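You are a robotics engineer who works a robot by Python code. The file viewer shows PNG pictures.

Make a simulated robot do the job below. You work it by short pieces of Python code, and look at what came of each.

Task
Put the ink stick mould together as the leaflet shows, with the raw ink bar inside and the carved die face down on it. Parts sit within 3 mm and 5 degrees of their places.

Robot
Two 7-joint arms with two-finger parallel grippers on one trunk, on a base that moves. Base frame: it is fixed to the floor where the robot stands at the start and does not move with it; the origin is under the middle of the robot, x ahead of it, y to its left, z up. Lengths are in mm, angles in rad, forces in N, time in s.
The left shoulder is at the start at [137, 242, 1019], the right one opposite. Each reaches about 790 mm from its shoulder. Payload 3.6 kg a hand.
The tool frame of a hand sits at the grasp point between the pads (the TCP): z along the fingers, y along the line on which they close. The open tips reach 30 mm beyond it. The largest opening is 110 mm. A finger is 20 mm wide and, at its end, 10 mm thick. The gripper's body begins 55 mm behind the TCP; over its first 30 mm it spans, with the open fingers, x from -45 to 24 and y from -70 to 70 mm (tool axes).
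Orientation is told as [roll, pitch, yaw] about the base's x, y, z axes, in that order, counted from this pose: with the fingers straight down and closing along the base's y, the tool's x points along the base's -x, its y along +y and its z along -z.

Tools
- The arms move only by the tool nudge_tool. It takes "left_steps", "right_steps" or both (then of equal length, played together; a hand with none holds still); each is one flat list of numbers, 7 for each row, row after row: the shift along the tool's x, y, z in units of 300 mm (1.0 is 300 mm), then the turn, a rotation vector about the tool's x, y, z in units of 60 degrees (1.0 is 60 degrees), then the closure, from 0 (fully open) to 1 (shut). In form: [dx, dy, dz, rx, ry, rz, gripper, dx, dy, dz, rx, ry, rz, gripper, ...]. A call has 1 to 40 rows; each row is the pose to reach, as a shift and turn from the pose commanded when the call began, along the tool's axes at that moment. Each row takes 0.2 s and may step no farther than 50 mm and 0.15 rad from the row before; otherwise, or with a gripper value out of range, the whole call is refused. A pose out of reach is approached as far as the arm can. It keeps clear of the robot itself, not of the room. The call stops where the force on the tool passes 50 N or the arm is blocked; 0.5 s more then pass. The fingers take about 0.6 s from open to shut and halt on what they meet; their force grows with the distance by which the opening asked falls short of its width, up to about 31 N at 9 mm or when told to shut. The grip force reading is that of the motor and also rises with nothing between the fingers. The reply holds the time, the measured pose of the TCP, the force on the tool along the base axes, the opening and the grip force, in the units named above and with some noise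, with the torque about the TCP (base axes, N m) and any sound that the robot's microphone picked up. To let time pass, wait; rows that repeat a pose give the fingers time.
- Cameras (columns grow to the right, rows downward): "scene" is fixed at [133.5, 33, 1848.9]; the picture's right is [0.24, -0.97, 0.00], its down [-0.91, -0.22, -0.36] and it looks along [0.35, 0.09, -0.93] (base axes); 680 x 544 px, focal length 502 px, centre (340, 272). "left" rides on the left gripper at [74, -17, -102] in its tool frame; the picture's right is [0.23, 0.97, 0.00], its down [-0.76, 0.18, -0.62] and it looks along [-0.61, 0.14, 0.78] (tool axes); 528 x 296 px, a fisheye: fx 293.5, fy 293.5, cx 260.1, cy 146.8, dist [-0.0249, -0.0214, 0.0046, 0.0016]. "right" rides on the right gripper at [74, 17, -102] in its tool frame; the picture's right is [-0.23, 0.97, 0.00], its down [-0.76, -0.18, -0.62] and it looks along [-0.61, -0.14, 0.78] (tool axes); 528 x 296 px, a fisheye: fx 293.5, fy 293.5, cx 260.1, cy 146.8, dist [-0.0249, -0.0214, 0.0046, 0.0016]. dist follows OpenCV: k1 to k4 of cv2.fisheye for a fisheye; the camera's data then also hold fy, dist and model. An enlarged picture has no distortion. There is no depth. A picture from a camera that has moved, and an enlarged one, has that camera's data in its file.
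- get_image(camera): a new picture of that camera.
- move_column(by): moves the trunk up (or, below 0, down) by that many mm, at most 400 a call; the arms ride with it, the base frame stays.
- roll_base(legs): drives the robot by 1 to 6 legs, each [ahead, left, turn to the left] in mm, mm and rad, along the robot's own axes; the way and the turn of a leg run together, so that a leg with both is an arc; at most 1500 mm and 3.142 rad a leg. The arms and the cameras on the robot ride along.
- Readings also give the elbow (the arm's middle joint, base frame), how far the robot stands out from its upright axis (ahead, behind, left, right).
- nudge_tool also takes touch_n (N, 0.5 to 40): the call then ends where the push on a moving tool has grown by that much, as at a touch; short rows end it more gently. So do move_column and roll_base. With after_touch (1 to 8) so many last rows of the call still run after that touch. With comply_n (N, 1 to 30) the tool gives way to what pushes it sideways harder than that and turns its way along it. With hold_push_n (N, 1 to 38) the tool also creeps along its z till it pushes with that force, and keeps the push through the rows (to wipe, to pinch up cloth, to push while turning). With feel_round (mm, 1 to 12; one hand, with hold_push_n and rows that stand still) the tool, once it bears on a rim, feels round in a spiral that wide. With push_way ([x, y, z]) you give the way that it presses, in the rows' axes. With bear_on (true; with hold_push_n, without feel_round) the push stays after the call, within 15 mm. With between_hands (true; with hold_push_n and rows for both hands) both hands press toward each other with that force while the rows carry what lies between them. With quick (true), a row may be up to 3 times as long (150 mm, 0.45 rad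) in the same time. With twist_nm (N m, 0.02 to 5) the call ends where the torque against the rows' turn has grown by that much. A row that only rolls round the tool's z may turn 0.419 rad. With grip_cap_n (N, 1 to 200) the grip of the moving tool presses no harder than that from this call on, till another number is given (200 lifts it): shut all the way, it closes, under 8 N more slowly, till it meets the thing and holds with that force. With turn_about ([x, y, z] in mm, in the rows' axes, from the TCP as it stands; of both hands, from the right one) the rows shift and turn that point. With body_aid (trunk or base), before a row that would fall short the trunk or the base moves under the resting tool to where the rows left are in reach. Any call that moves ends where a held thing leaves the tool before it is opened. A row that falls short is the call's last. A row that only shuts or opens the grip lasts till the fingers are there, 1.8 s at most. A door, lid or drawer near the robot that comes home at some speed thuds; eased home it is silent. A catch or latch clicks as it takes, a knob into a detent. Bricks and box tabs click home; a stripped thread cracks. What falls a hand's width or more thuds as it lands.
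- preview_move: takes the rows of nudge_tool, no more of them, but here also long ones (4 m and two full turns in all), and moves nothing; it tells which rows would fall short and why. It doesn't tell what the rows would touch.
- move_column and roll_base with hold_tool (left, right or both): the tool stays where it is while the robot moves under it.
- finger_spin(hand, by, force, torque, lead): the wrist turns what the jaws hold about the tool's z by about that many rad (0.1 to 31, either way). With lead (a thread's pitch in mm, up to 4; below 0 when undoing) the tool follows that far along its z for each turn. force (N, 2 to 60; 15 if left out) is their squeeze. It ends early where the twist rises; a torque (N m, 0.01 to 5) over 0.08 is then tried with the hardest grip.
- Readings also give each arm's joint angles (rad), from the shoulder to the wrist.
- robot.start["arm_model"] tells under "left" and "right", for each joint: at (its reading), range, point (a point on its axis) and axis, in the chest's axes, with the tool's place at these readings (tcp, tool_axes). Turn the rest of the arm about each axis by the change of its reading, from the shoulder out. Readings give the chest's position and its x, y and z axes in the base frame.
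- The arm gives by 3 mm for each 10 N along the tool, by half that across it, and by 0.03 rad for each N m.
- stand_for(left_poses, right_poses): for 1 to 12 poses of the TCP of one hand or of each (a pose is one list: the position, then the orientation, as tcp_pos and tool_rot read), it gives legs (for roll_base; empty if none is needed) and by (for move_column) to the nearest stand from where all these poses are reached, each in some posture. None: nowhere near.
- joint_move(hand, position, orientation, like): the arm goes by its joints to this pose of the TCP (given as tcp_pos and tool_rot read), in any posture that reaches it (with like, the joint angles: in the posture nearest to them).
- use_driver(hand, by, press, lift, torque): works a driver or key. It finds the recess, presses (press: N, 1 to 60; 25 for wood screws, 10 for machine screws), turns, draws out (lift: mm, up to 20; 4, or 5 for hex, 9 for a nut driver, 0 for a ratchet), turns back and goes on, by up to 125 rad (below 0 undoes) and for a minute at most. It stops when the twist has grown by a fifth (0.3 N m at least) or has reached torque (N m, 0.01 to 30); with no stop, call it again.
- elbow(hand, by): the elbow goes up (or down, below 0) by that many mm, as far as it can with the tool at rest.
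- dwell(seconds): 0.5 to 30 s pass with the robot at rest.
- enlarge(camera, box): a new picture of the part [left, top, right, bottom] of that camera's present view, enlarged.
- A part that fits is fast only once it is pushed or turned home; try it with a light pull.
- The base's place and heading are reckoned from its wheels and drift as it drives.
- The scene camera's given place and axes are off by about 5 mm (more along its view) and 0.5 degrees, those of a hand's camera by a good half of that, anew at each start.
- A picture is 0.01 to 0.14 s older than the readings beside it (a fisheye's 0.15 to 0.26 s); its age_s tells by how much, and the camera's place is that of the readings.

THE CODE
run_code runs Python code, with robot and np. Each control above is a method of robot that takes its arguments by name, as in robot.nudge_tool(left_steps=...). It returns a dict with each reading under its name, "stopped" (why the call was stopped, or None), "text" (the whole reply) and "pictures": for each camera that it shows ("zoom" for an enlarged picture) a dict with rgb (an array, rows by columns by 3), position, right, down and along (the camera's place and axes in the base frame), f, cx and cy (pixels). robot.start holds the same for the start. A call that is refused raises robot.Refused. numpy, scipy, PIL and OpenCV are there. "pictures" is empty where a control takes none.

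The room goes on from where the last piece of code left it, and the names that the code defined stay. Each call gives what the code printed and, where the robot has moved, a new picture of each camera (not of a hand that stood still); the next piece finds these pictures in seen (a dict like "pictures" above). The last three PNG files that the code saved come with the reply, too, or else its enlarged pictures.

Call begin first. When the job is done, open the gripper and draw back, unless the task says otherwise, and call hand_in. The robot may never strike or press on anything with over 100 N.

Request:
begin()

```text
The code runs in /workdir/runs/start0.
time: 0.0
left_tcp_pos: [369.5, 434.5, 989.3]
left_tool_rot: [-0.001, 0.0, -0.001]
left_contact_force: [0.6, 1.0, -0.3]
left_torque: [-0.02, 0.01, -0.02]
left_gripper_width: 110.2
left_gripper_force: 0.0
left_joint angles: [0.752, 2.243, -0.278, 2.135, 2.73, -1.721, 0.806]
left_elbow: [85.2, 491.3, 1203.7]
right_tcp_pos: [583.0, -354.9, 1024.6]
right_tool_rot: [0.0, 0.001, 0.001]
right_contact_force: [-1.1, 0.0, 0.5]
right_torque: [-0.01, 0.05, 0.0]
right_gripper_width: 110.0
right_gripper_force: 0.1
right_joint angles: [2.517, 0.873, -1.888, 1.389, 2.735, -2.26, 1.309]
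right_elbow: [324.0, -464.5, 1139.1]
trunk travel left (down, up): [-139.0, 624.0]
robot x, y, heading: [-0.7, 1.2, 0.005]
stands out: [635.0, 270.0, 565.0, 534.0]
chest position: [118.6, -0.4, 1025.5]
chest axes: [[0.9448, 0.0, -0.3276], [0.0, 1.0, 0.0], [0.3276, 0.0, 0.9448]]
at 0 s; pictures: scene, right, left
```

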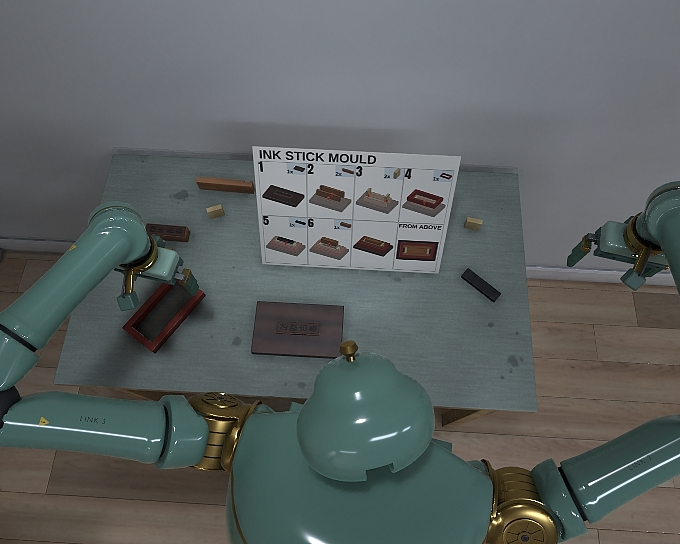

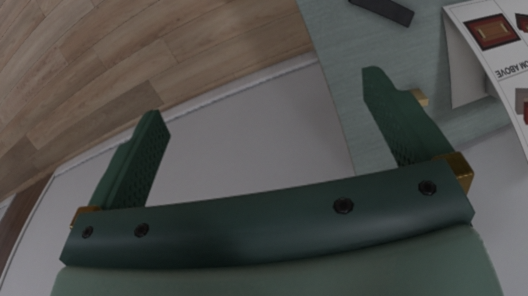

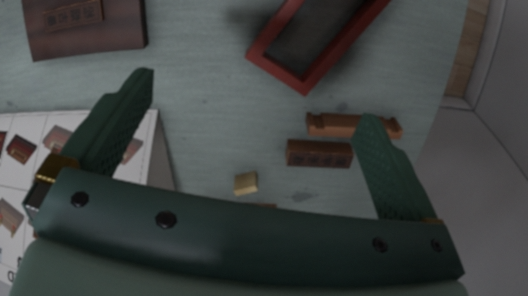

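```python
from PIL import Image
def save(p,name): Image.fromarray(p['rgb'] if isinstance(p,dict) else p).save(name)
r=robot.enlarge(camera='scene',box=[250,140,465,280]); print(r['text']); save(r['pictures']['zoom'],'a.png')
r=robot.enlarge(camera='scene',box=[255,160,360,265]); save(r['pictures']['zoom'],'b.png')
r=robot.enlarge(camera='scene',box=[350,163,455,268]); save(r['pictures']['zoom'],'c.png')
print({k:(v if k!='rgb' else v.shape) for k,v in r['pictures']['zoom'].items()})
print(robot.start.keys())
```

```text
3.16 times; it has an f, cx and cy of its own
{'position': array([ 133.5,   33. , 1848.9]), 'right': array([ 0.2399, -0.9708,  0.    ]), 'down': array([-0.9051, -0.2237, -0.3615]), 'along': array([ 0.351 ,  0.0867, -0.9324]), 'f': 2603.4, 'cx': 16.2, 'cy': 564.7, 'age_s': 0.125, 'rgb': (544, 680, 3)}
dict_keys(['stopped', 'text', 'time', 'left_tcp_pos', 'left_tool_rot', 'left_contact_force', 'left_torque', 'left_gripper_width', 'left_gripper_force', 'left_joint angles', 'left_elbow', 'right_tcp_pos', 'right_tool_rot', 'right_contact_force', 'right_torque', 'right_gripper_width', 'right_gripper_force', 'right_joint angles', 'right_elbow', 'trunk travel left (down, up)', 'robot x, y, heading', 'stands out', 'chest position', 'chest axes', 'pictures', 'arm_model'])
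at 0 s; pictures: a.png, b.png, c.png
```

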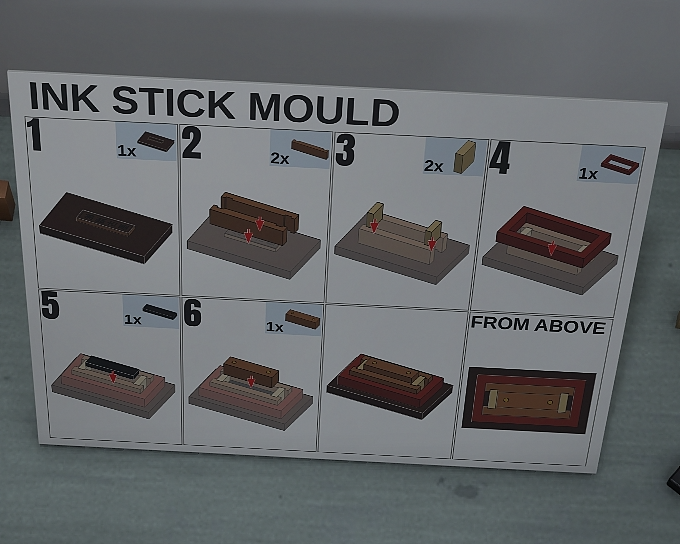

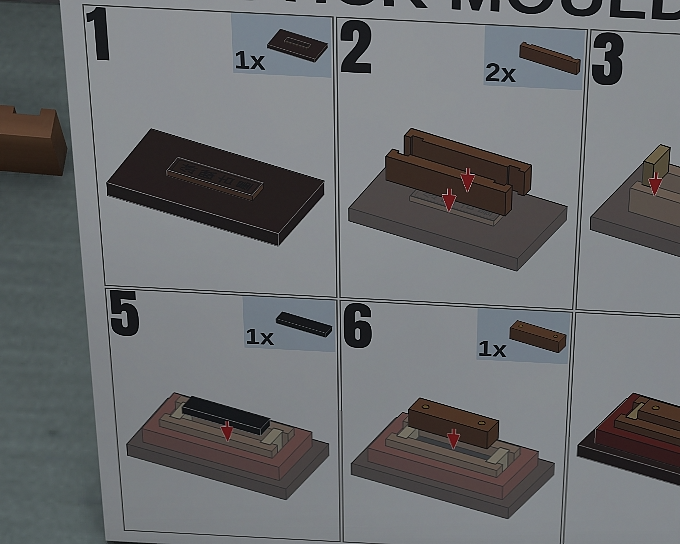

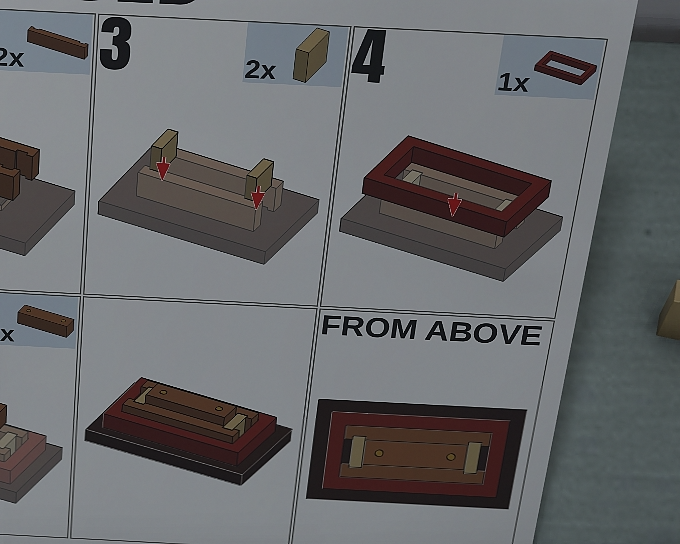

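```python
r=robot.enlarge(camera='scene',box=[305,175,360,219]); save(r['pictures']['zoom'],'a.png')
r=robot.enlarge(camera='scene',box=[390,228,445,272]); save(r['pictures']['zoom'],'b.png')
r=robot.enlarge(camera='scene',box=[350,222,400,262]); save(r['pictures']['zoom'],'c.png')
```

```text
at 0 s; pictures: a.png, b.png, c.png
```

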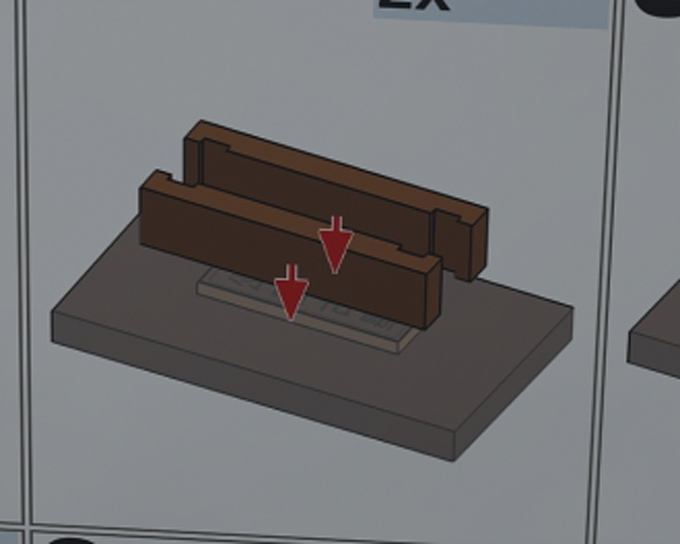

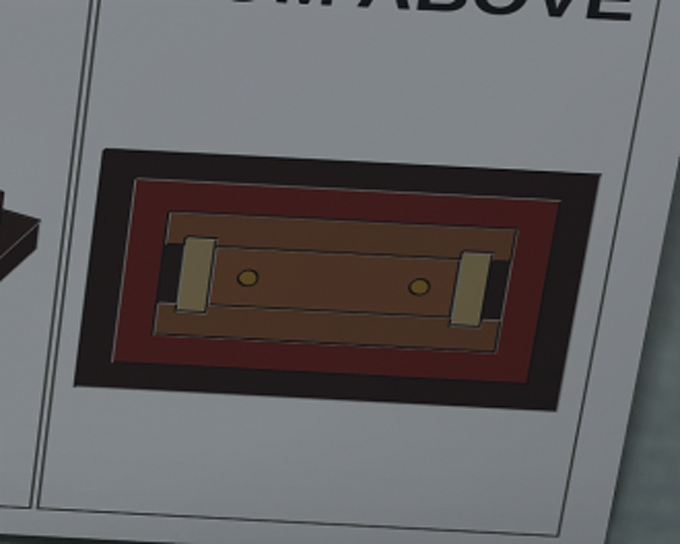

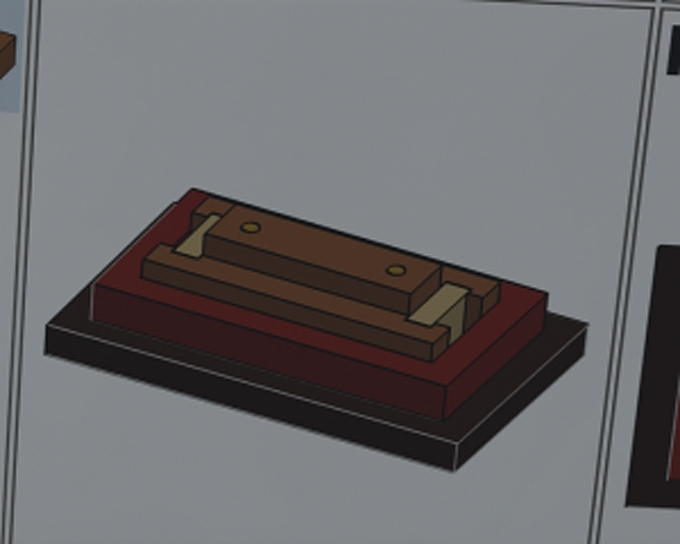

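```python
r=robot.enlarge(camera='scene',box=[135,160,265,264]); save(r['pictures']['zoom'],'a.png'); Z1=r['pictures']['zoom']
r=robot.enlarge(camera='scene',box=[235,275,360,375]); save(r['pictures']['zoom'],'b.png'); Z2=r['pictures']['zoom']
r=robot.enlarge(camera='scene',box=[420,205,545,305]); save(r['pictures']['zoom'],'c.png'); Z3=r['pictures']['zoom']
print(robot.start['arm_model'])
```

```text
{'left': {'at': [0.75259, 2.24257, -0.27821, 2.13401, 2.72917, -1.72089, 0.80652], 'range': [[-1.15192, 2.96706], [-0.40143, 2.56563], [-2.56563, 2.56563], [0.03491, 2.51327], [-2.86234, 2.86234], [-2.86234, 2.86234], [-3.00197, 3.00197]], 'point': [[19.3, 173.6, 0.1], [19.3, 241.7, 0.1], [-20.5, 314.9, 42.6], [-88.8, 490.9, 156.4], [1.0, 487.6, 192.1], [186.0, 434.1, 227.5], [204.0, 434.1, 175.6]], 'axis': [[0.0, -1.0, 0.0], [0.7295, 0.0, 0.684], [0.4257, -0.7827, -0.454], [0.3146, 0.5984, -0.7368], [-0.9447, 0.2735, -0.1811], [-0.7544, -0.5993, 0.2679], [-0.3274, 0.0, 0.9449]], 'slides': [False, False, False, False, False, False, False], 'tcp': [248.2, 434.1, 48.0], 'tool_axes': [[-0.9449, -0.0001, -0.3274], [-0.0001, 1.0, 0.0], [0.3274, 0.0, -0.9449]]}, 'right': {'at': [2.51676, 0.87336, -1.8888, 1.38928, 2.73545, -2.26038, 1.30882], 'range': [[-1.15192, 2.96706], [-0.40143, 2.56563], [-2.56563, 2.56563], [0.03491, 2.51327], [-2.86234, 2.86234], [-2.86234, 2.86234], [-3.00197, 3.00197]], 'point': [[19.3, -173.7, 0.1], [19.3, -241.7, 0.1], [54.4, -313.5, 48.9], [156.2, -463.1, 174.6], [231.2, -445.7, 233.1], [375.3, -355.3, 330.1], [393.4, -355.3, 278.1]], 'axis': [[0.0, -1.0, 0.0], [0.8114, 0.0, -0.5844], [0.3754, -0.7665, 0.5212], [-0.6307, 0.2008, 0.7496], [0.7358, 0.4616, 0.4955], [0.9541, -0.2244, -0.1983], [0.3279, 0.0, -0.9447]], 'slides': [False, False, False, False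, False, False, False], 'tcp': [437.6, -355.3, 150.6], 'tool_axes': [[-0.9447, 0.0001, -0.3278], [0.0001, 1.0, 0.0001], [0.3279, 0.0, -0.9447]]}}
at 0 s; pictures: a.png, b.png, c.png
```

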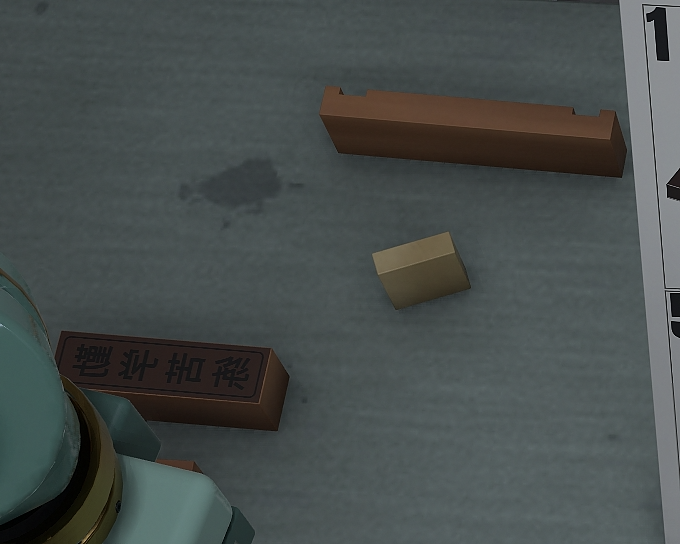

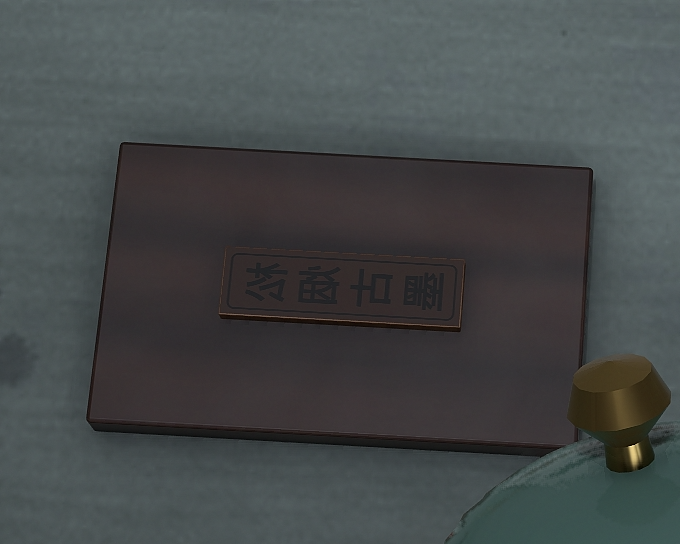

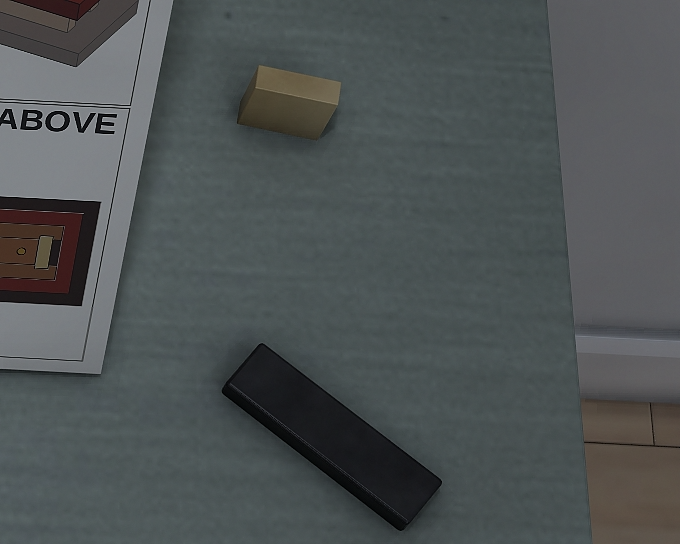

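```python
import cv2, time
from scipy.spatial.transform import Rotation as Rot
np.set_printoptions(precision=2,suppress=True,linewidth=160)
R0=np.diag([-1.,1,-1])
def rpy2R(rpy): return Rot.from_euler('xyz',rpy).as_matrix()@R0
def R2rpy(R): return Rot.from_matrix(R@R0.T).as_euler('xyz')
def ray(p,u,v):
    if 'dist' in p and p['dist'] is not None:
        K=np.array([[p['f'],0,p['cx']],[0,p.get('fy',p['f']),p['cy']],[0,0,1.]])
        xy=cv2.fisheye.undistortPoints(np.array([[[u,v]]],float),K,np.array(p['dist'],float))[0,0]
    else: xy=[(u-p['cx'])/p['f'],(v-p['cy'])/p['f']]
    d=xy[0]*np.array(p['right'])+xy[1]*np.array(p['down'])+np.array(p['along'])
    return np.array(p['position'],float),d/np.linalg.norm(d)
def onz(p,u,v,z):
    o,d=ray(p,u,v); return o+d*(z-o[2])/d[2]
def proj(p,X):
    X=np.atleast_2d(np.array(X,float))-np.array(p['position'])
    c=np.stack([X@p['right'],X@p['down'],X@p['along']],1)
    if 'dist' in p and p['dist'] is not None:
        K=np.array([[p['f'],0,p['cx']],[0,p.get('fy',p['f']),p['cy']],[0,0,1.]])
        return cv2.fisheye.distortPoints((c[:,:2]/c[:,2:])[None],K,np.array(p['dist'],float))[0]
    return c[:,:2]/c[:,2:]*p['f']+[p['cx'],p['cy']]
def tri(*obs):
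    A=np.zeros((3,3));b=np.zeros(3);rs=[]
    for p,u,v in obs:
        o,d=ray(p,u,v);M=np.eye(3)-np.outer(d,d);A+=M;b+=M@o;rs.append((o,M))
    X=np.linalg.solve(A,b); return X,[round(float(np.linalg.norm(M@(X-o))),1) for o,M in rs]
S=robot.start['pictures']; 
print({k:(v if k!='rgb' else v.shape) for k,v in S['left'].items()})
print(tri((S['scene'],204.5,293.5),(S['left'],247,55)))
print(tri((Z1,450,232),(S['left'],235,176)))
print(tri((Z2,121,143),(S['left'],148,48)))
print(tri((Z1,272,349),(S['left'],288,143)))
r=robot.enlarge(camera='left',box=[220,70,420,220]); save(r['pictures']['zoom'],'a.png'); ZL=r['pictures']['zoom']
r=robot.enlarge(camera='scene',box=[105,265,225,361]); save(r['pictures']['zoom'],'b.png'); Z4=r['pictures']['zoom']
```

```text
{'position': array([ 295. ,  417.7, 1090. ]), 'right': array([-0.23,  0.97,  0.  ]), 'down': array([0.76, 0.18, 0.62]), 'along': array([ 0.61,  0.14, -0.78]), 'f': 293.5, 'cx': 260.1, 'cy': 146.8, 'fy': 293.5, 'dist': array([-0.02, -0.02,  0.  ,  0.  ]), 'model': 'fisheye', 'age_s': 0.256, 'rgb': (296, 528, 3)}
(array([425.64, 431.34, 736.96]), [1.7, 1.7])
(array([654.34, 463.38, 729.74]), [9.1, 9.1])
(array([434.79, 303.75, 746.03]), [2.0, 2.0])
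(array([592.36, 543.61, 688.83]), [8.2, 8.2])
at 0 s; pictures: a.png, b.png
```

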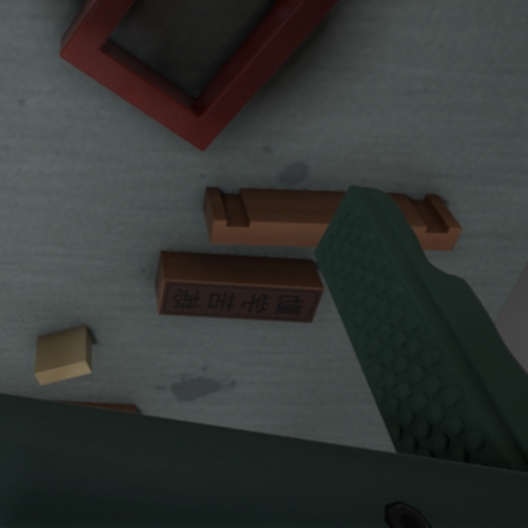

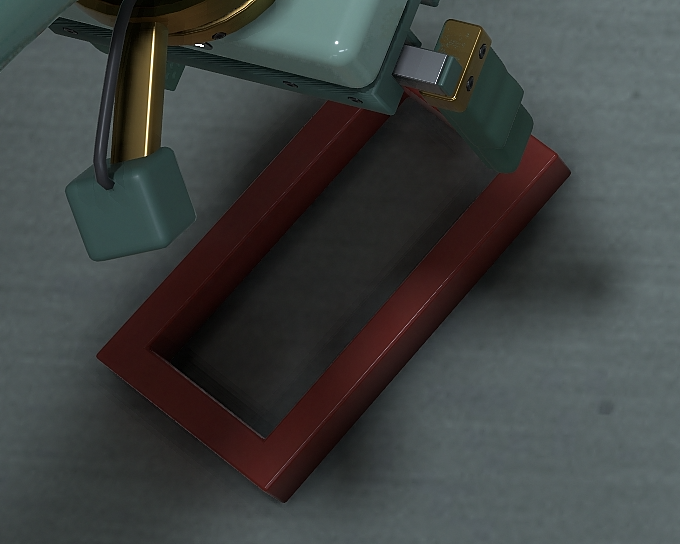

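```python
np.set_printoptions(precision=3,suppress=True,linewidth=160)
last=dict(robot.start)
def upd(r):
    for k,v in r.items():
        if k not in('pictures','text'): last[k]=v
    return r
def pose(h): return np.array(last[h+'_tcp_pos'],float), rpy2R(last[h+'_tool_rot'])
def Rz(a): return Rot.from_euler('z',a).as_matrix()
def Rd(yaw_deg,pitch_deg=0,roll_deg=0): return rpy2R(np.radians([roll_deg,pitch_deg,yaw_deg]))
grip={'left':0.,'right':0.}
def W(w): return float(np.clip(1-w/110.,0,1))
def show(r,h=None):
    s='stop=%s'%r.get('stopped')
    for hh in ([h] if h else ['left','right']):
        s+=' | %s p=%s rot=%s F=%s T=%s w=%s gf=%s'%(hh,np.array(r[hh+'_tcp_pos']),np.degrees(r[hh+'_tool_rot']).round(1),r[hh+'_contact_force'],r[hh+'_torque'],r[hh+'_gripper_width'],r[hh+'_gripper_force'])
    print(s)
    extra=[l for l in r['text'].split('\n') if not any(l.startswith(k) for k in ['time','left_','right_','trunk travel','robot x','stands out','chest'])]
    if extra: print('   ',extra)
def rows_to(p0,Ra,p1,Rb,g,step=40,astep=0.12,base=None):
    bp,bR=base if base is not None else (p0,Ra)
    rv=Rot.from_matrix(Ra.T@Rb).as_rotvec()
    n=max(1,int(np.ceil(max(np.linalg.norm(p1-p0)/step,np.linalg.norm(rv)/astep))))
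    rows=[]
    for i in range(1,n+1):
        p=p0+(p1-p0)*i/n; R=Ra@Rot.from_rotvec(rv*i/n).as_matrix()
        rows.append(list(bR.T@(p-bp)/300)+list(Rot.from_matrix(bR.T@R).as_rotvec()/(np.pi/3))+[g])
    return rows
def flat(rows): return [float(x) for r in rows for x in r]
for n,(u,v) in dict(tabFL=(113,152),tabFR=(519,171),tabNL=(55,383),tabNR=(536,410),base=(297,330),frame=(164,317),die=(168,236),boardA=(226,188),endL=(215,213),endR=(473,226),ink=(480,286),leafL=(262,265),leafR=(438,273)).items():
    print(n,onz(S['scene'],u,v,720).round(0))
r=robot.get_image(camera='scene'); print(r.keys())
```

```text
tabFL [746. 805. 720.]
tabFR [ 945. -248.  720.]
tabNL [150. 689. 720.]
tabNR [ 348. -354.  720.]
base [395. 200. 720.]
frame [351. 509. 720.]
die [549. 575. 720.]
boardA [713. 479. 720.]
endL [638. 483. 720.]
endR [ 758. -155.  720.]
ink [ 604. -195.  720.]
leafL [531. 326. 720.]
leafR [613. -92. 720.]
dict_keys(['stopped', 'text', 'taken', 'pictures'])
at 0 s; pictures: none, as the robot has not moved
```

```python
def preview(h,p1,R1=None,frm=None):
    p0,Ra=pose(h); R1=Ra if R1 is None else R1
    rows=rows_to(p0,Ra,np.array(p1,float),R1,grip[h],step=45,astep=0.14)
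    if len(rows)>40: rows=rows_to(p0,Ra,np.array(p1,float),R1,grip[h],step=150,astep=0.4)
    r=robot.preview_move(**{h+'_steps':flat(rows)}); print(r['text']); return r
def go(h,p1=None,R1=None,g=None,step=40,astep=0.12,hold=0,quiet=False,**kw):
    p0,Ra=pose(h); R1=Ra if R1 is None else R1; p1=p0 if p1 is None else np.array(p1,float)
    if g is not None: grip[h]=g
    rows=rows_to(p0,Ra,p1,R1,grip[h],step,astep)
    rows+= [rows[-1]]*hold
    assert len(rows)<=40,len(rows)
    r=upd(robot.nudge_tool(**{h+'_steps':flat(rows)},**kw))
    if not quiet or r['stopped']: show(r,h)
    return r
def rel(h,d,g=None,step=40,hold=0,quiet=False,**kw):
    # pure shift in base axes, from the commanded pose
    p0,Ra=pose(h)
    return go(h,p0+np.array(d,float),Ra,g,step,hold=hold,quiet=quiet,**kw)
preview('left',[260,600,1000])
r=go('left',[260,600,1000],Rd(0)); print(r['text']); print(r['pictures'].keys())
```

```text
every row is in reach
stop=None | left p=[258.6 600.  999.8] rot=[-0.2  0.1 -0.1] F=[0.0, -0.2, 0.3] T=[0.02, 0.04, 0.0] w=110.2 gf=0.1
    ["left joints allow a turn about the tool's z of: [3.84, -2.967]"]
time: 1.5
left_tcp_pos: [258.6, 600.0, 999.8]
left_tool_rot: [-0.004, 0.001, -0.001]
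left_contact_force: [0.0, -0.2, 0.3]
left_torque: [0.02, 0.04, 0.0]
left_gripper_width: 110.2
left_gripper_force: 0.1
left_joint angles: [1.204, 2.337, -0.85, 1.815, 2.714, -1.974, 0.309]
left_elbow: [-5.2, 483.0, 1162.1]
right_tcp_pos: [583.0, -355.0, 1024.7]
right_tool_rot: [0.0, 0.003, 0.001]
right_contact_force: [-0.9, 0.3, 0.1]
right_torque: [0.0, 0.01, 0.0]
right_gripper_width: 110.0
right_gripper_force: 0.0
right_joint angles: [2.515, 0.873, -1.888, 1.388, 2.735, -2.26, 1.307]
right_elbow: [324.0, -464.5, 1139.1]
left joints allow a turn about the tool's z of: [3.84, -2.967]
trunk travel left (down, up): [-139.0, 624.0]
robot x, y, heading: [-0.7, 1.2, 0.005]
stands out: [635.0, 270.0, 671.0, 534.0]
chest position: [118.4, -0.4, 1025.8]
chest axes: [[0.945, 0.0, -0.3272], [0.0, 1.0, 0.0], [0.3272, 0.0, 0.945]]
dict_keys([])
at 2 s; pictures: scene, left
```

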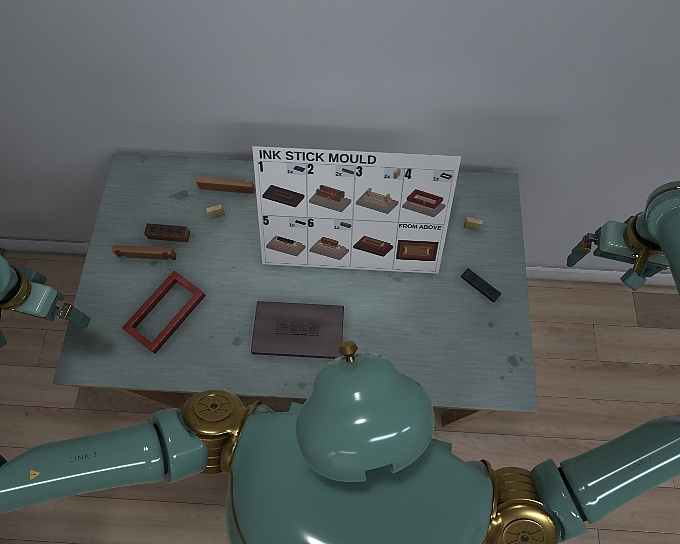

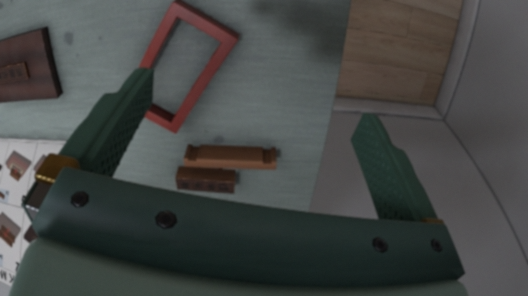

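```python
def zoom(cam,box,name=None,gain=1.0):
    p=robot.enlarge(camera=cam,box=[int(round(b)) for b in box])['pictures']['zoom']
    if name: Image.fromarray(np.clip(255*(p['rgb']/255.)**(1/gain),0,255).astype(np.uint8)).save(name)
    return p
Z5=zoom('scene',[100,205,200,285],'a.png',1.5)
Z6=zoom('scene',[115,265,220,355],'b.png',1.5)
Z7=zoom('scene',[180,160,270,232],'c.png',1.5)
```

```text
at 2 s; pictures: a.png, b.png, c.png
```

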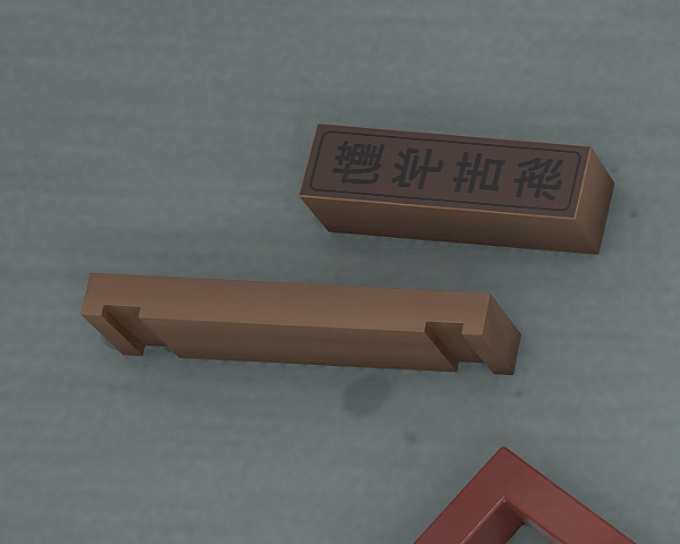

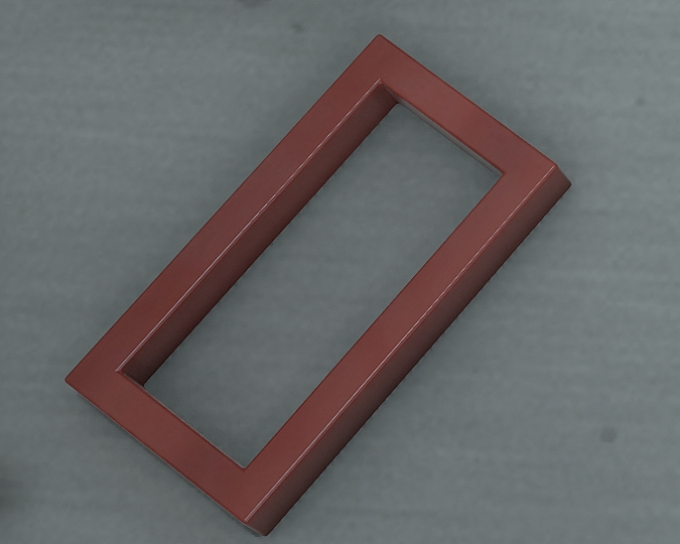

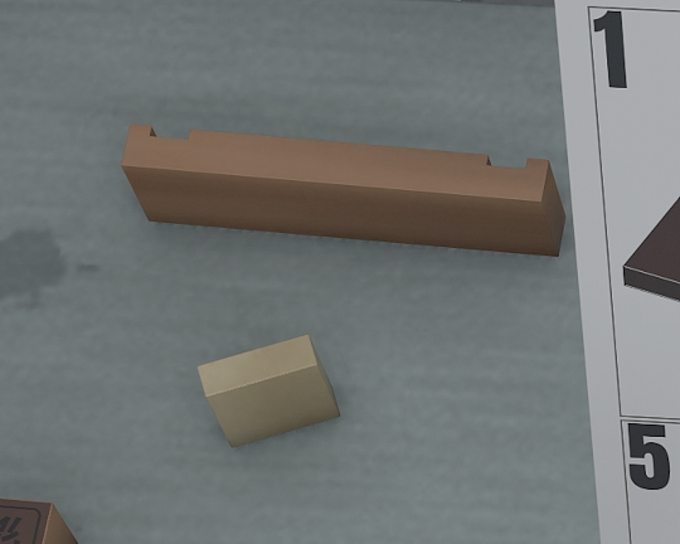

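```python
for uv in [(156,352),(204,293),(252,354),(257,302)]: print(onz(S['scene'],*uv,725))
r=go('left',[300,385,900],Rd(0),g=0.0)
r=go('left',[300,385,790],Rd(0),g=1.0,hold=2)
```

```text
[268.67  494.574 725.   ]
[427.962 436.409 725.   ]
[316.348 282.639 725.   ]
[436.675 308.32  725.   ]
stop=None | left p=[297.2 406.5 906.6] rot=[0.3 0.1 0.1] F=[0.8, -0.2, -0.6] T=[-0.01, -0.01, -0.02] w=110.2 gf=0.0
    ['left hand out of reach, approached as far as the arm can: row 7 (row 7: joint 4 at its end (1 is at the shoulder); short by 22.0 mm and 0.0 rad)', "left joints allow a turn about the tool's z of: [4.538, -2.443]"]
stop=None | left p=[298.5 405.6 905. ] rot=[0.  0.3 0.1] F=[0.8, 0.1, -0.3] T=[0.01, 0.01, 0.0] w=0.3 gf=23.9
    ['left hand out of reach, approached as far as the arm can: row 1 (row 1: joint 4 at its end (1 is at the shoulder); short by 37.0 mm and 0.0 rad)', "left joints allow a turn about the tool's z of: [4.712, -2.443]"]
at 4 s; pictures: scene, left
```

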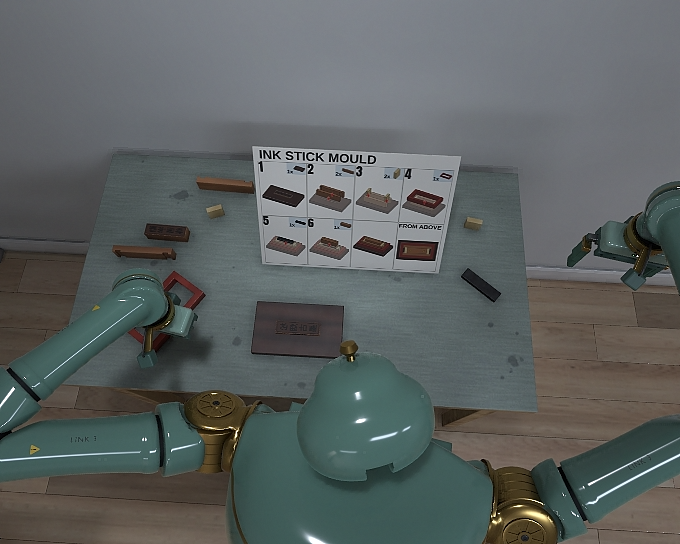

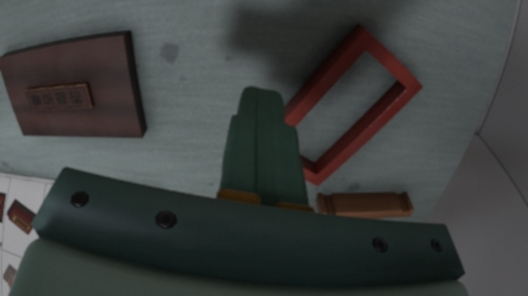

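```python
def P6(p,yaw,pitch=0,roll=0): return [float(x) for x in p]+[float(x) for x in np.radians([roll,pitch,yaw])]
ZT=722
pts=dict(boardA=onz(Z7,335,163,ZT+34),boardB=onz(Z5,285,302,ZT+34),endL=onz(Z7,257,366,ZT+34),die=onz(Z5,445,171,ZT+25),frame=onz(Z6,311,277,ZT+22),base=onz(Z2,342,287,ZT+20),endR=onz(Z3,296,85,ZT+34),ink=onz(Z3,333,432,ZT+10))
for k,v in pts.items(): print(k,v.round(1))
for k,yaw in [('boardA',-79),('boardB',-79),('endL',-55),('die',-79),('frame',-25),('base',-79)]:
    p=pts[k].copy(); p[2]=770
    print(k,robot.stand_for(left_poses=[P6(p,yaw),P6(p+[0,0,80],yaw)])['text'])
for k,yaw in [('endR',90),('ink',60),('base',101)]:
    p=pts[k].copy(); p[2]=770
    print(k,robot.stand_for(right_poses=[P6(p,yaw),P6(p+[0,0,80],yaw)])['text'])
print(robot.stand_for(left_poses=[P6([*pts[k][:2],z],yaw) for k,yaw in [('boardA',-79),('boardB',-79),('endL',-55),('die',-79),('frame',-25),('base',-79)] for z in (770,850)]))
```

```text
boardA [711.4 474.5 756. ]
boardB [487.9 605.  756. ]
endL [633.1 474.8 756. ]
die [552.4 573.5 747. ]
frame [359.5 507.  744. ]
base [395.8 196.1 742. ]
endR [ 753.2 -150.2  756. ]
ink [ 603.4 -194.4  732. ]
boardA legs: [[75.0, 75.0, 0.0], [0.0, 0.0, -0.262]]
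by: 0.0
boardB legs: [[75.0, 0.0, 0.0]]
by: 0.0
endL legs: [[75.0, 0.0, 0.0]]
by: 0.0
die legs: [[75.0, 0.0, 0.0]]
by: 0.0
frame legs: []
by: 0.0
base legs: []
by: 0.0
endR legs: [[75.0, 0.0, 0.0], [0.0, 0.0, 0.262]]
by: 0.0
ink legs: []
by: 0.0
base legs: [[0.0, 75.0, 0.0]]
by: 0.0
{'stopped': None, 'text': 'legs: [[75.0, 150.0, 0.0], [0.0, 0.0, -0.524]]\nby: 200.0', 'legs': [[75.0, 150.0, 0.0], [0.0, 0.0, -0.524]], 'by': 200.0, 'pictures': {}}
at 4 s; pictures: scene
```

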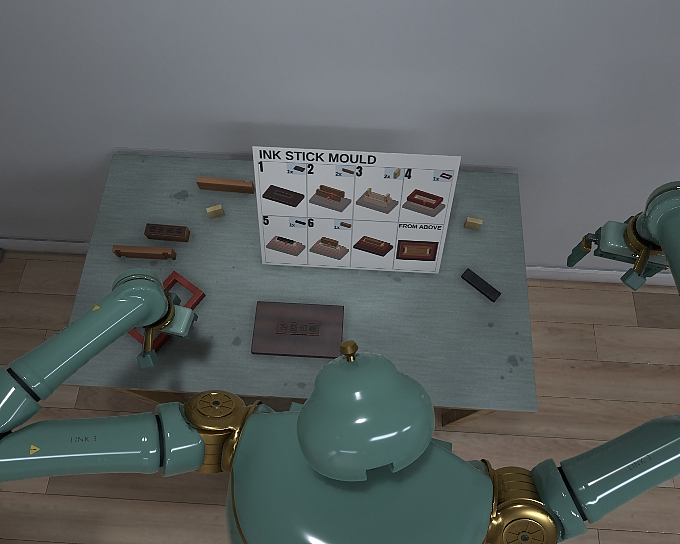

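```python
from scipy.optimize import least_squares
AM=robot.start['arm_model']
def fk(h,q,chest=None):
    m=AM[h]; R=np.eye(3); t=np.zeros(3); pts_=[]
    for i in range(7):
        a=np.array(m['axis'][i]);a/=np.linalg.norm(a); p=np.array(m['point'][i])
        pts_.append(R@p+t)
        Ri=Rot.from_rotvec(a*(q[i]-m['at'][i])).as_matrix()
        t=R@(p-Ri@p)+t; R=R@Ri
    P=R@np.array(m['tcp'])+t; RR=R@np.array(m['tool_axes']).T
    cp,cR=chest if chest is not None else (np.array(last['chest position']),np.array(last['chest axes']).T)
    return cR@P+cp,cR@RR,np.array(pts_)@cR.T+cp
print(fk('left',last['left_joint angles'])[:2],pose('left'))
def ik(h,p,R,q0=None,chest=None,margin=0.05):
    rg=np.array(AM[h]['range']); q0=np.array(last[h+'_joint angles'] if q0 is None else q0)
    q0=np.clip(q0,rg[:,0]+margin+1e-3,rg[:,1]-margin-1e-3)
    def f(q):
        P,RR,_=fk(h,q,chest); return np.r_[P-p,200*Rot.from_matrix(RR@R.T).as_rotvec(),0.5*(q-q0)]
    s=least_squares(f,q0,bounds=(rg[:,0]+margin,rg[:,1]-margin),max_nfev=60)
    return s.x,np.linalg.norm(s.fun[:6])
for k,yaw in [('boardA',-79),('boardB',-79),('endL',-55),('die',-79),('frame',-25),('base',-79)]:
    p=pts[k].copy(); p[2]=770
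    q,e=ik('left',p,Rd(yaw)); print(k,q,round(e,1),fk('left',q)[2][3].round(0))
    preview('left',p,Rd(yaw))
```

```text
(array([298.014, 405.696, 905.271]), array([[-1.   , -0.001, -0.004],
       [-0.001,  1.   , -0.   ],
       [ 0.004, -0.   , -1.   ]])) (array([298.5, 405.6, 905. ]), array([[-1.   , -0.001, -0.006],
       [-0.001,  1.   , -0.   ],
       [ 0.006, -0.   , -1.   ]]))
boardA [ 1.756  0.466 -1.093  0.195  1.686 -1.768 -1.123] 14.7 [426. 359. 988.]
left hand would fall short: row 10 (row 10: the arm is stretched; short by 21.0 mm and 0.07 rad; the last pose is in reach with the trunk moved by -50.0 mm; with body_aid the robot looks for a place from which the rows are in reach)
boardB [ 1.081  1.381 -0.761  1.327  2.027 -1.857 -0.9  ] 0.0 [205. 544. 975.]
every row is in reach
endL [ 1.509  0.877 -1.012  1.025  1.901 -2.02  -0.223] 0.0 [344. 466. 948.]
every row is in reach
die [ 1.308  1.153 -0.846  1.151  1.949 -1.992 -0.817] 0.0 [268. 518. 952.]
every row is in reach
frame [ 1.002  1.892 -1.077  2.093  1.978 -1.318  0.194] 0.0 [ 101.  546. 1085.]
every row is in reach
base [ 1.34   0.913 -1.193  2.411  2.057 -2.197  0.801] 0.0 [321. 472. 914.]
left hand would fall short: row 1, 2, 3, 4, 5, 6, 7, 8, 9, 10 (row 1: joint 4 at its end (1 is at the shoulder); short by 23.0 mm and 0.122 rad; another posture of the arm reaches the last pose; with body_aid the robot looks for a place from which the rows are in reach)
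at 4 s; pictures: scene
```

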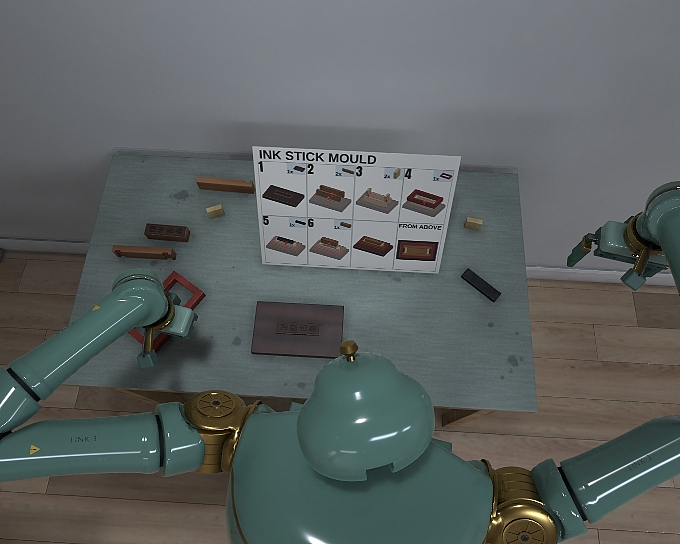

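```python
r=upd(robot.move_column(by=130)); print(r['text'])
```

```text
time: 6.5
left_tcp_pos: [300.1, 405.5, 1033.9]
left_tool_rot: [0.002, 0.009, 0.002]
left_contact_force: [-0.8, -0.4, 0.6]
left_torque: [-0.04, 0.0, 0.01]
left_gripper_width: 0.3
left_gripper_force: 23.8
left_joint angles: [0.443, 2.342, -0.429, 2.365, 2.442, -1.22, 0.703]
left_elbow: [57.5, 474.6, 1359.7]
right_tcp_pos: [583.4, -354.8, 1152.6]
right_tool_rot: [0.005, 0.0, -0.001]
right_contact_force: [0.4, -0.1, -0.1]
right_torque: [-0.01, 0.01, -0.02]
right_gripper_width: 110.0
right_gripper_force: 0.1
right_joint angles: [2.257, 0.712, -1.85, 1.077, 2.695, -2.26, 1.162]
right_elbow: [310.1, -421.1, 1269.0]
trunk travel left (down, up): [-269.0, 494.0]
robot x, y, heading: [-0.6, 1.2, 0.005]
stands out: [639.0, 270.0, 549.0, 493.0]
chest position: [66.0, 0.7, 1154.9]
chest axes: [[0.984, 0.0, -0.1784], [0.0, 1.0, 0.0], [0.1784, 0.0, 0.984]]
at 7 s; pictures: scene, right, left
```

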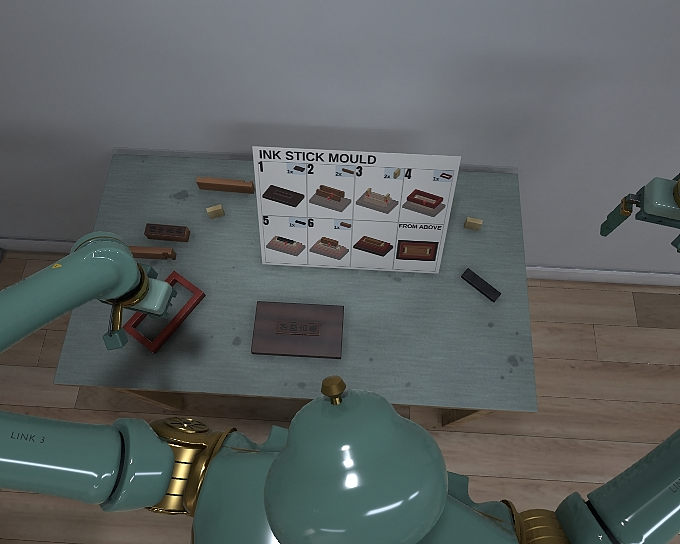

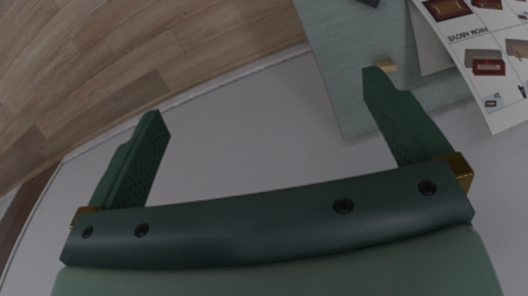

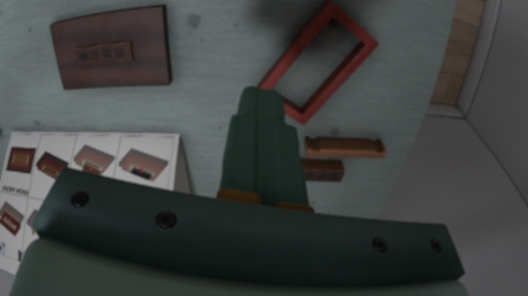

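```python
ZB=zoom('scene',[240,285,355,377],None)
preview('left',[400,375,950],Rd(-79))
r=go('left',[400,375,950],Rd(-79))
r=go('left',[385,365,785],Rd(-79))
r=go('left',[385,365,740],Rd(-79),step=3,touch_n=3)
print(r['text'])
```

```text
every row is in reach
stop=None | left p=[399.2 375.2 952.4] rot=[  0.3  -0.1 -79.4] F=[-0.3, 0.2, 0.4] T=[0.0, 0.0, 0.03] w=0.3 gf=24.5
    ["left joints allow a turn about the tool's z of: [2.793, -3.84]"]
stop=None | left p=[384.7 364.5 784.9] rot=[  0.2   0.1 -78.6] F=[0.4, 0.1, 0.0] T=[0.0, 0.0, 0.03] w=0.3 gf=24.2
    ["left joints allow a turn about the tool's z of: [2.793, -3.142]"]
stop=stopped in row 7 (left hand): the force on the tool changed by as much as was asked; the commanded pose now lies on the row's line, as far along as the tool got | left p=[385.2 364.9 769.1] rot=[  0.2   0.1 -78.6] F=[-1.5, -0.1, 2.0] T=[-0.05, 0.08, -0.04] w=0.3 gf=23.8
    ["left joints allow a turn about the tool's z of: [2.793, -3.142]", "stopped in row 7 (left hand): the force on the tool changed by as much as was asked; the commanded pose now lies on the row's line, as far along as the tool got"]
time: 12.6
left_tcp_pos: [385.2, 364.9, 769.1]
left_tool_rot: [0.003, 0.002, -1.372]
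left_contact_force: [-1.5, -0.1, 2.0]
left_torque: [-0.05, 0.08, -0.04]
left_gripper_width: 0.3
left_gripper_force: 23.8
left_joint angles: [-1.018, 2.14, 0.38, 2.005, 1.559, -0.815, -0.175]
left_elbow: [258.2, 497.9, 1184.3]
right_tcp_pos: [581.2, -356.0, 1154.2]
right_tool_rot: [0.005, -0.002, -0.001]
right_contact_force: [-1.1, 0.2, -0.8]
right_torque: [0.01, 0.02, -0.03]
right_gripper_width: 110.0
right_gripper_force: 0.1
right_joint angles: [2.278, 0.712, -1.855, 1.077, 2.714, -2.278, 1.175]
right_elbow: [310.6, -420.6, 1265.3]
left joints allow a turn about the tool's z of: [2.793, -3.142]
trunk travel left (down, up): [-262.0, 501.0]
robot x, y, heading: [-0.7, 1.2, 0.005]
stands out: [637.0, 270.0, 577.0, 493.0]
chest position: [66.8, 0.9, 1149.5]
chest axes: [[0.9831, -0.0001, -0.1833], [0.0001, 1.0, 0.0001], [0.1833, -0.0001, 0.9831]]
stopped in row 7 (left hand): the force on the tool changed by as much as was asked; the commanded pose now lies on the row's line, as far along as the tool got
at 13 s; pictures: scene, left, 043_zoom.png
```

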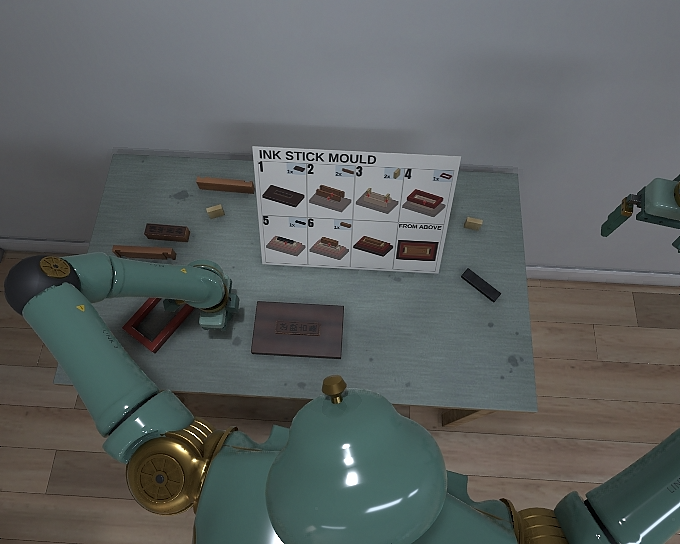

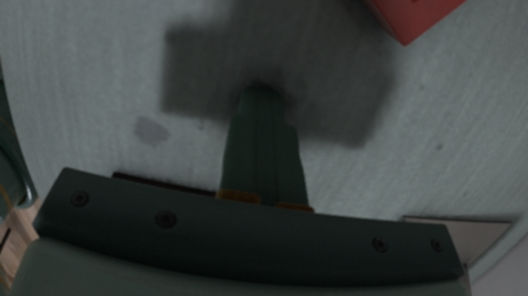

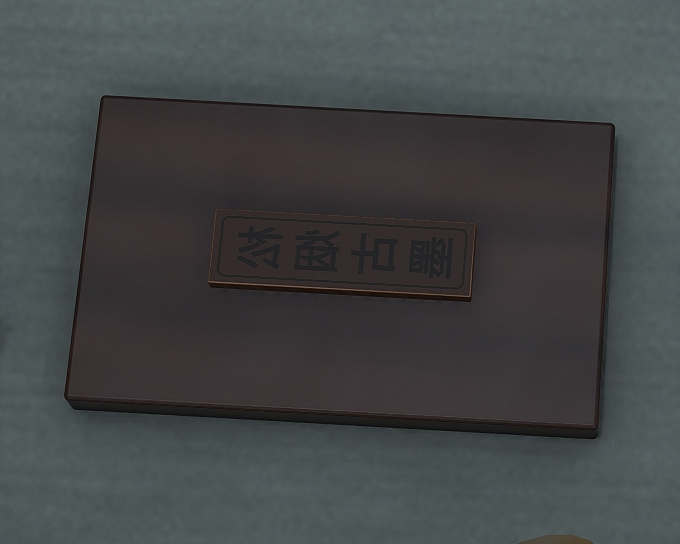

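```python
def dwell(t=0.6,h=None):
    r=upd(robot.dwell(seconds=t)); show(r,h); return r
dwell(1,'left')
rel('left',[0,0,-1.5],hold=2); dwell(1,'left')
rel('left',[0,0,5],hold=2); dwell(1,'left')
```

```text
stop=None | left p=[385.2 364.9 769.1] rot=[  0.2   0.  -78.6] F=[-1.5, -0.3, 0.9] T=[-0.03, 0.03, 0.0] w=0.3 gf=24.6
stop=None | left p=[385.2 364.9 769.1] rot=[  0.2   0.  -78.6] F=[-0.4, -1.7, 3.0] T=[-0.02, 0.04, -0.01] w=0.3 gf=24.0
    ["left joints allow a turn about the tool's z of: [2.793, -3.142]"]
stop=None | left p=[385.2 364.9 769.1] rot=[  0.2   0.  -78.6] F=[-0.7, -1.8, 2.9] T=[-0.01, 0.06, 0.02] w=0.3 gf=23.8
stop=None | left p=[386.3 365.3 772.7] rot=[  0.2   0.1 -78.6] F=[-0.4, 0.4, 0.3] T=[0.01, 0.01, -0.01] w=0.3 gf=23.7
    ["left joints allow a turn about the tool's z of: [2.793, -3.142]"]
stop=None | left p=[386.2 365.3 772.6] rot=[  0.2   0.1 -78.6] F=[0.3, 1.3, 0.5] T=[0.03, 0.0, 0.01] w=0.3 gf=24.1
at 17 s; pictures: scene
```

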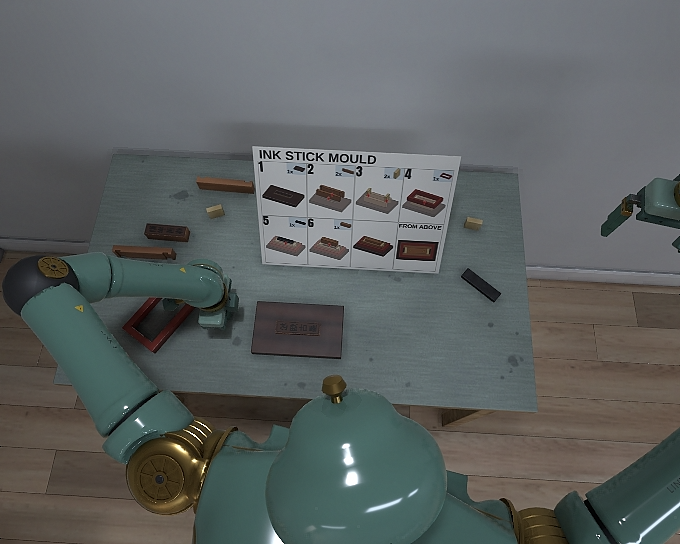

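```python
ZT=739.1
for uv in [(103,96),(615,124),(598,428),(65,398),(216,209),(475,223),(471,297),(208,283)]: print(onz(ZB,*uv,ZT+15).round(1))
def box_pts(c,yaw,L,Wd,z0,z1):
    R=Rz(yaw); return np.array([[*(R@[a*Wd/2,b*L/2,0]+[c[0],c[1],0])[:2],z] for z in (z0,z1) for a,b in [(-1,-1),(1,-1),(1,1),(-1,1)]])
def look(h,X,name=None,margin=12,gain=1.5):
    full=robot.get_image(camera=h)['pictures'][h]
    uv=proj(full,X); H,Wd=full['rgb'].shape[:2]
    b=[max(0,uv[:,0].min()-margin),max(0,uv[:,1].min()-margin),min(Wd,uv[:,0].max()+margin),min(H,uv[:,1].max()+margin)]
    z=zoom(h,b,name,gain); z['cam']=h
    if h!='scene': z['tool']=pose(h)
    return z
bc=onz(ZB,342,253,ZT+20); print(bc)
BX=box_pts(bc,np.radians(11.5),205,120,ZT,ZT+15)
r=go('left',[386,365,870],Rd(-79),g=0.0)
r=go('left',[bc[0]-10,bc[1]+50,880],Rd(-79),hold=3)
V=[look('left',BX,'a.png')]
print(V[0]['rgb'].shape,V[0]['f'])
```

```text
[430.8 300.8 754.1]
[467.3 106.  754.1]
[351.3  84.2 754.1]
[314.7 279.5 754.1]
[397.9 245.6 754.1]
[416.3 148.4 754.1]
[388.1 142.6 754.1]
[369.5 240.3 754.1]
[391.653 193.598 759.1  ]
stop=None | left p=[385.3 362.6 869.5] rot=[ -0.3  -0.3 -79.2] F=[-0.8, -0.6, -0.5] T=[-0.04, -0.01, -0.03] w=110.2 gf=0.1
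    ["left joints allow a turn about the tool's z of: [2.793, -3.665]"]
stop=None | left p=[381.6 246.1 881.3] rot=[  0.   -0.1 -79. ] F=[0.5, 0.0, 0.1] T=[-0.02, 0.0, -0.01] w=110.2 gf=0.1
    ["left joints allow a turn about the tool's z of: [3.316, -2.793]"]
(528, 528, 3) 682.2
at 20 s; pictures: scene, left, a.png
```

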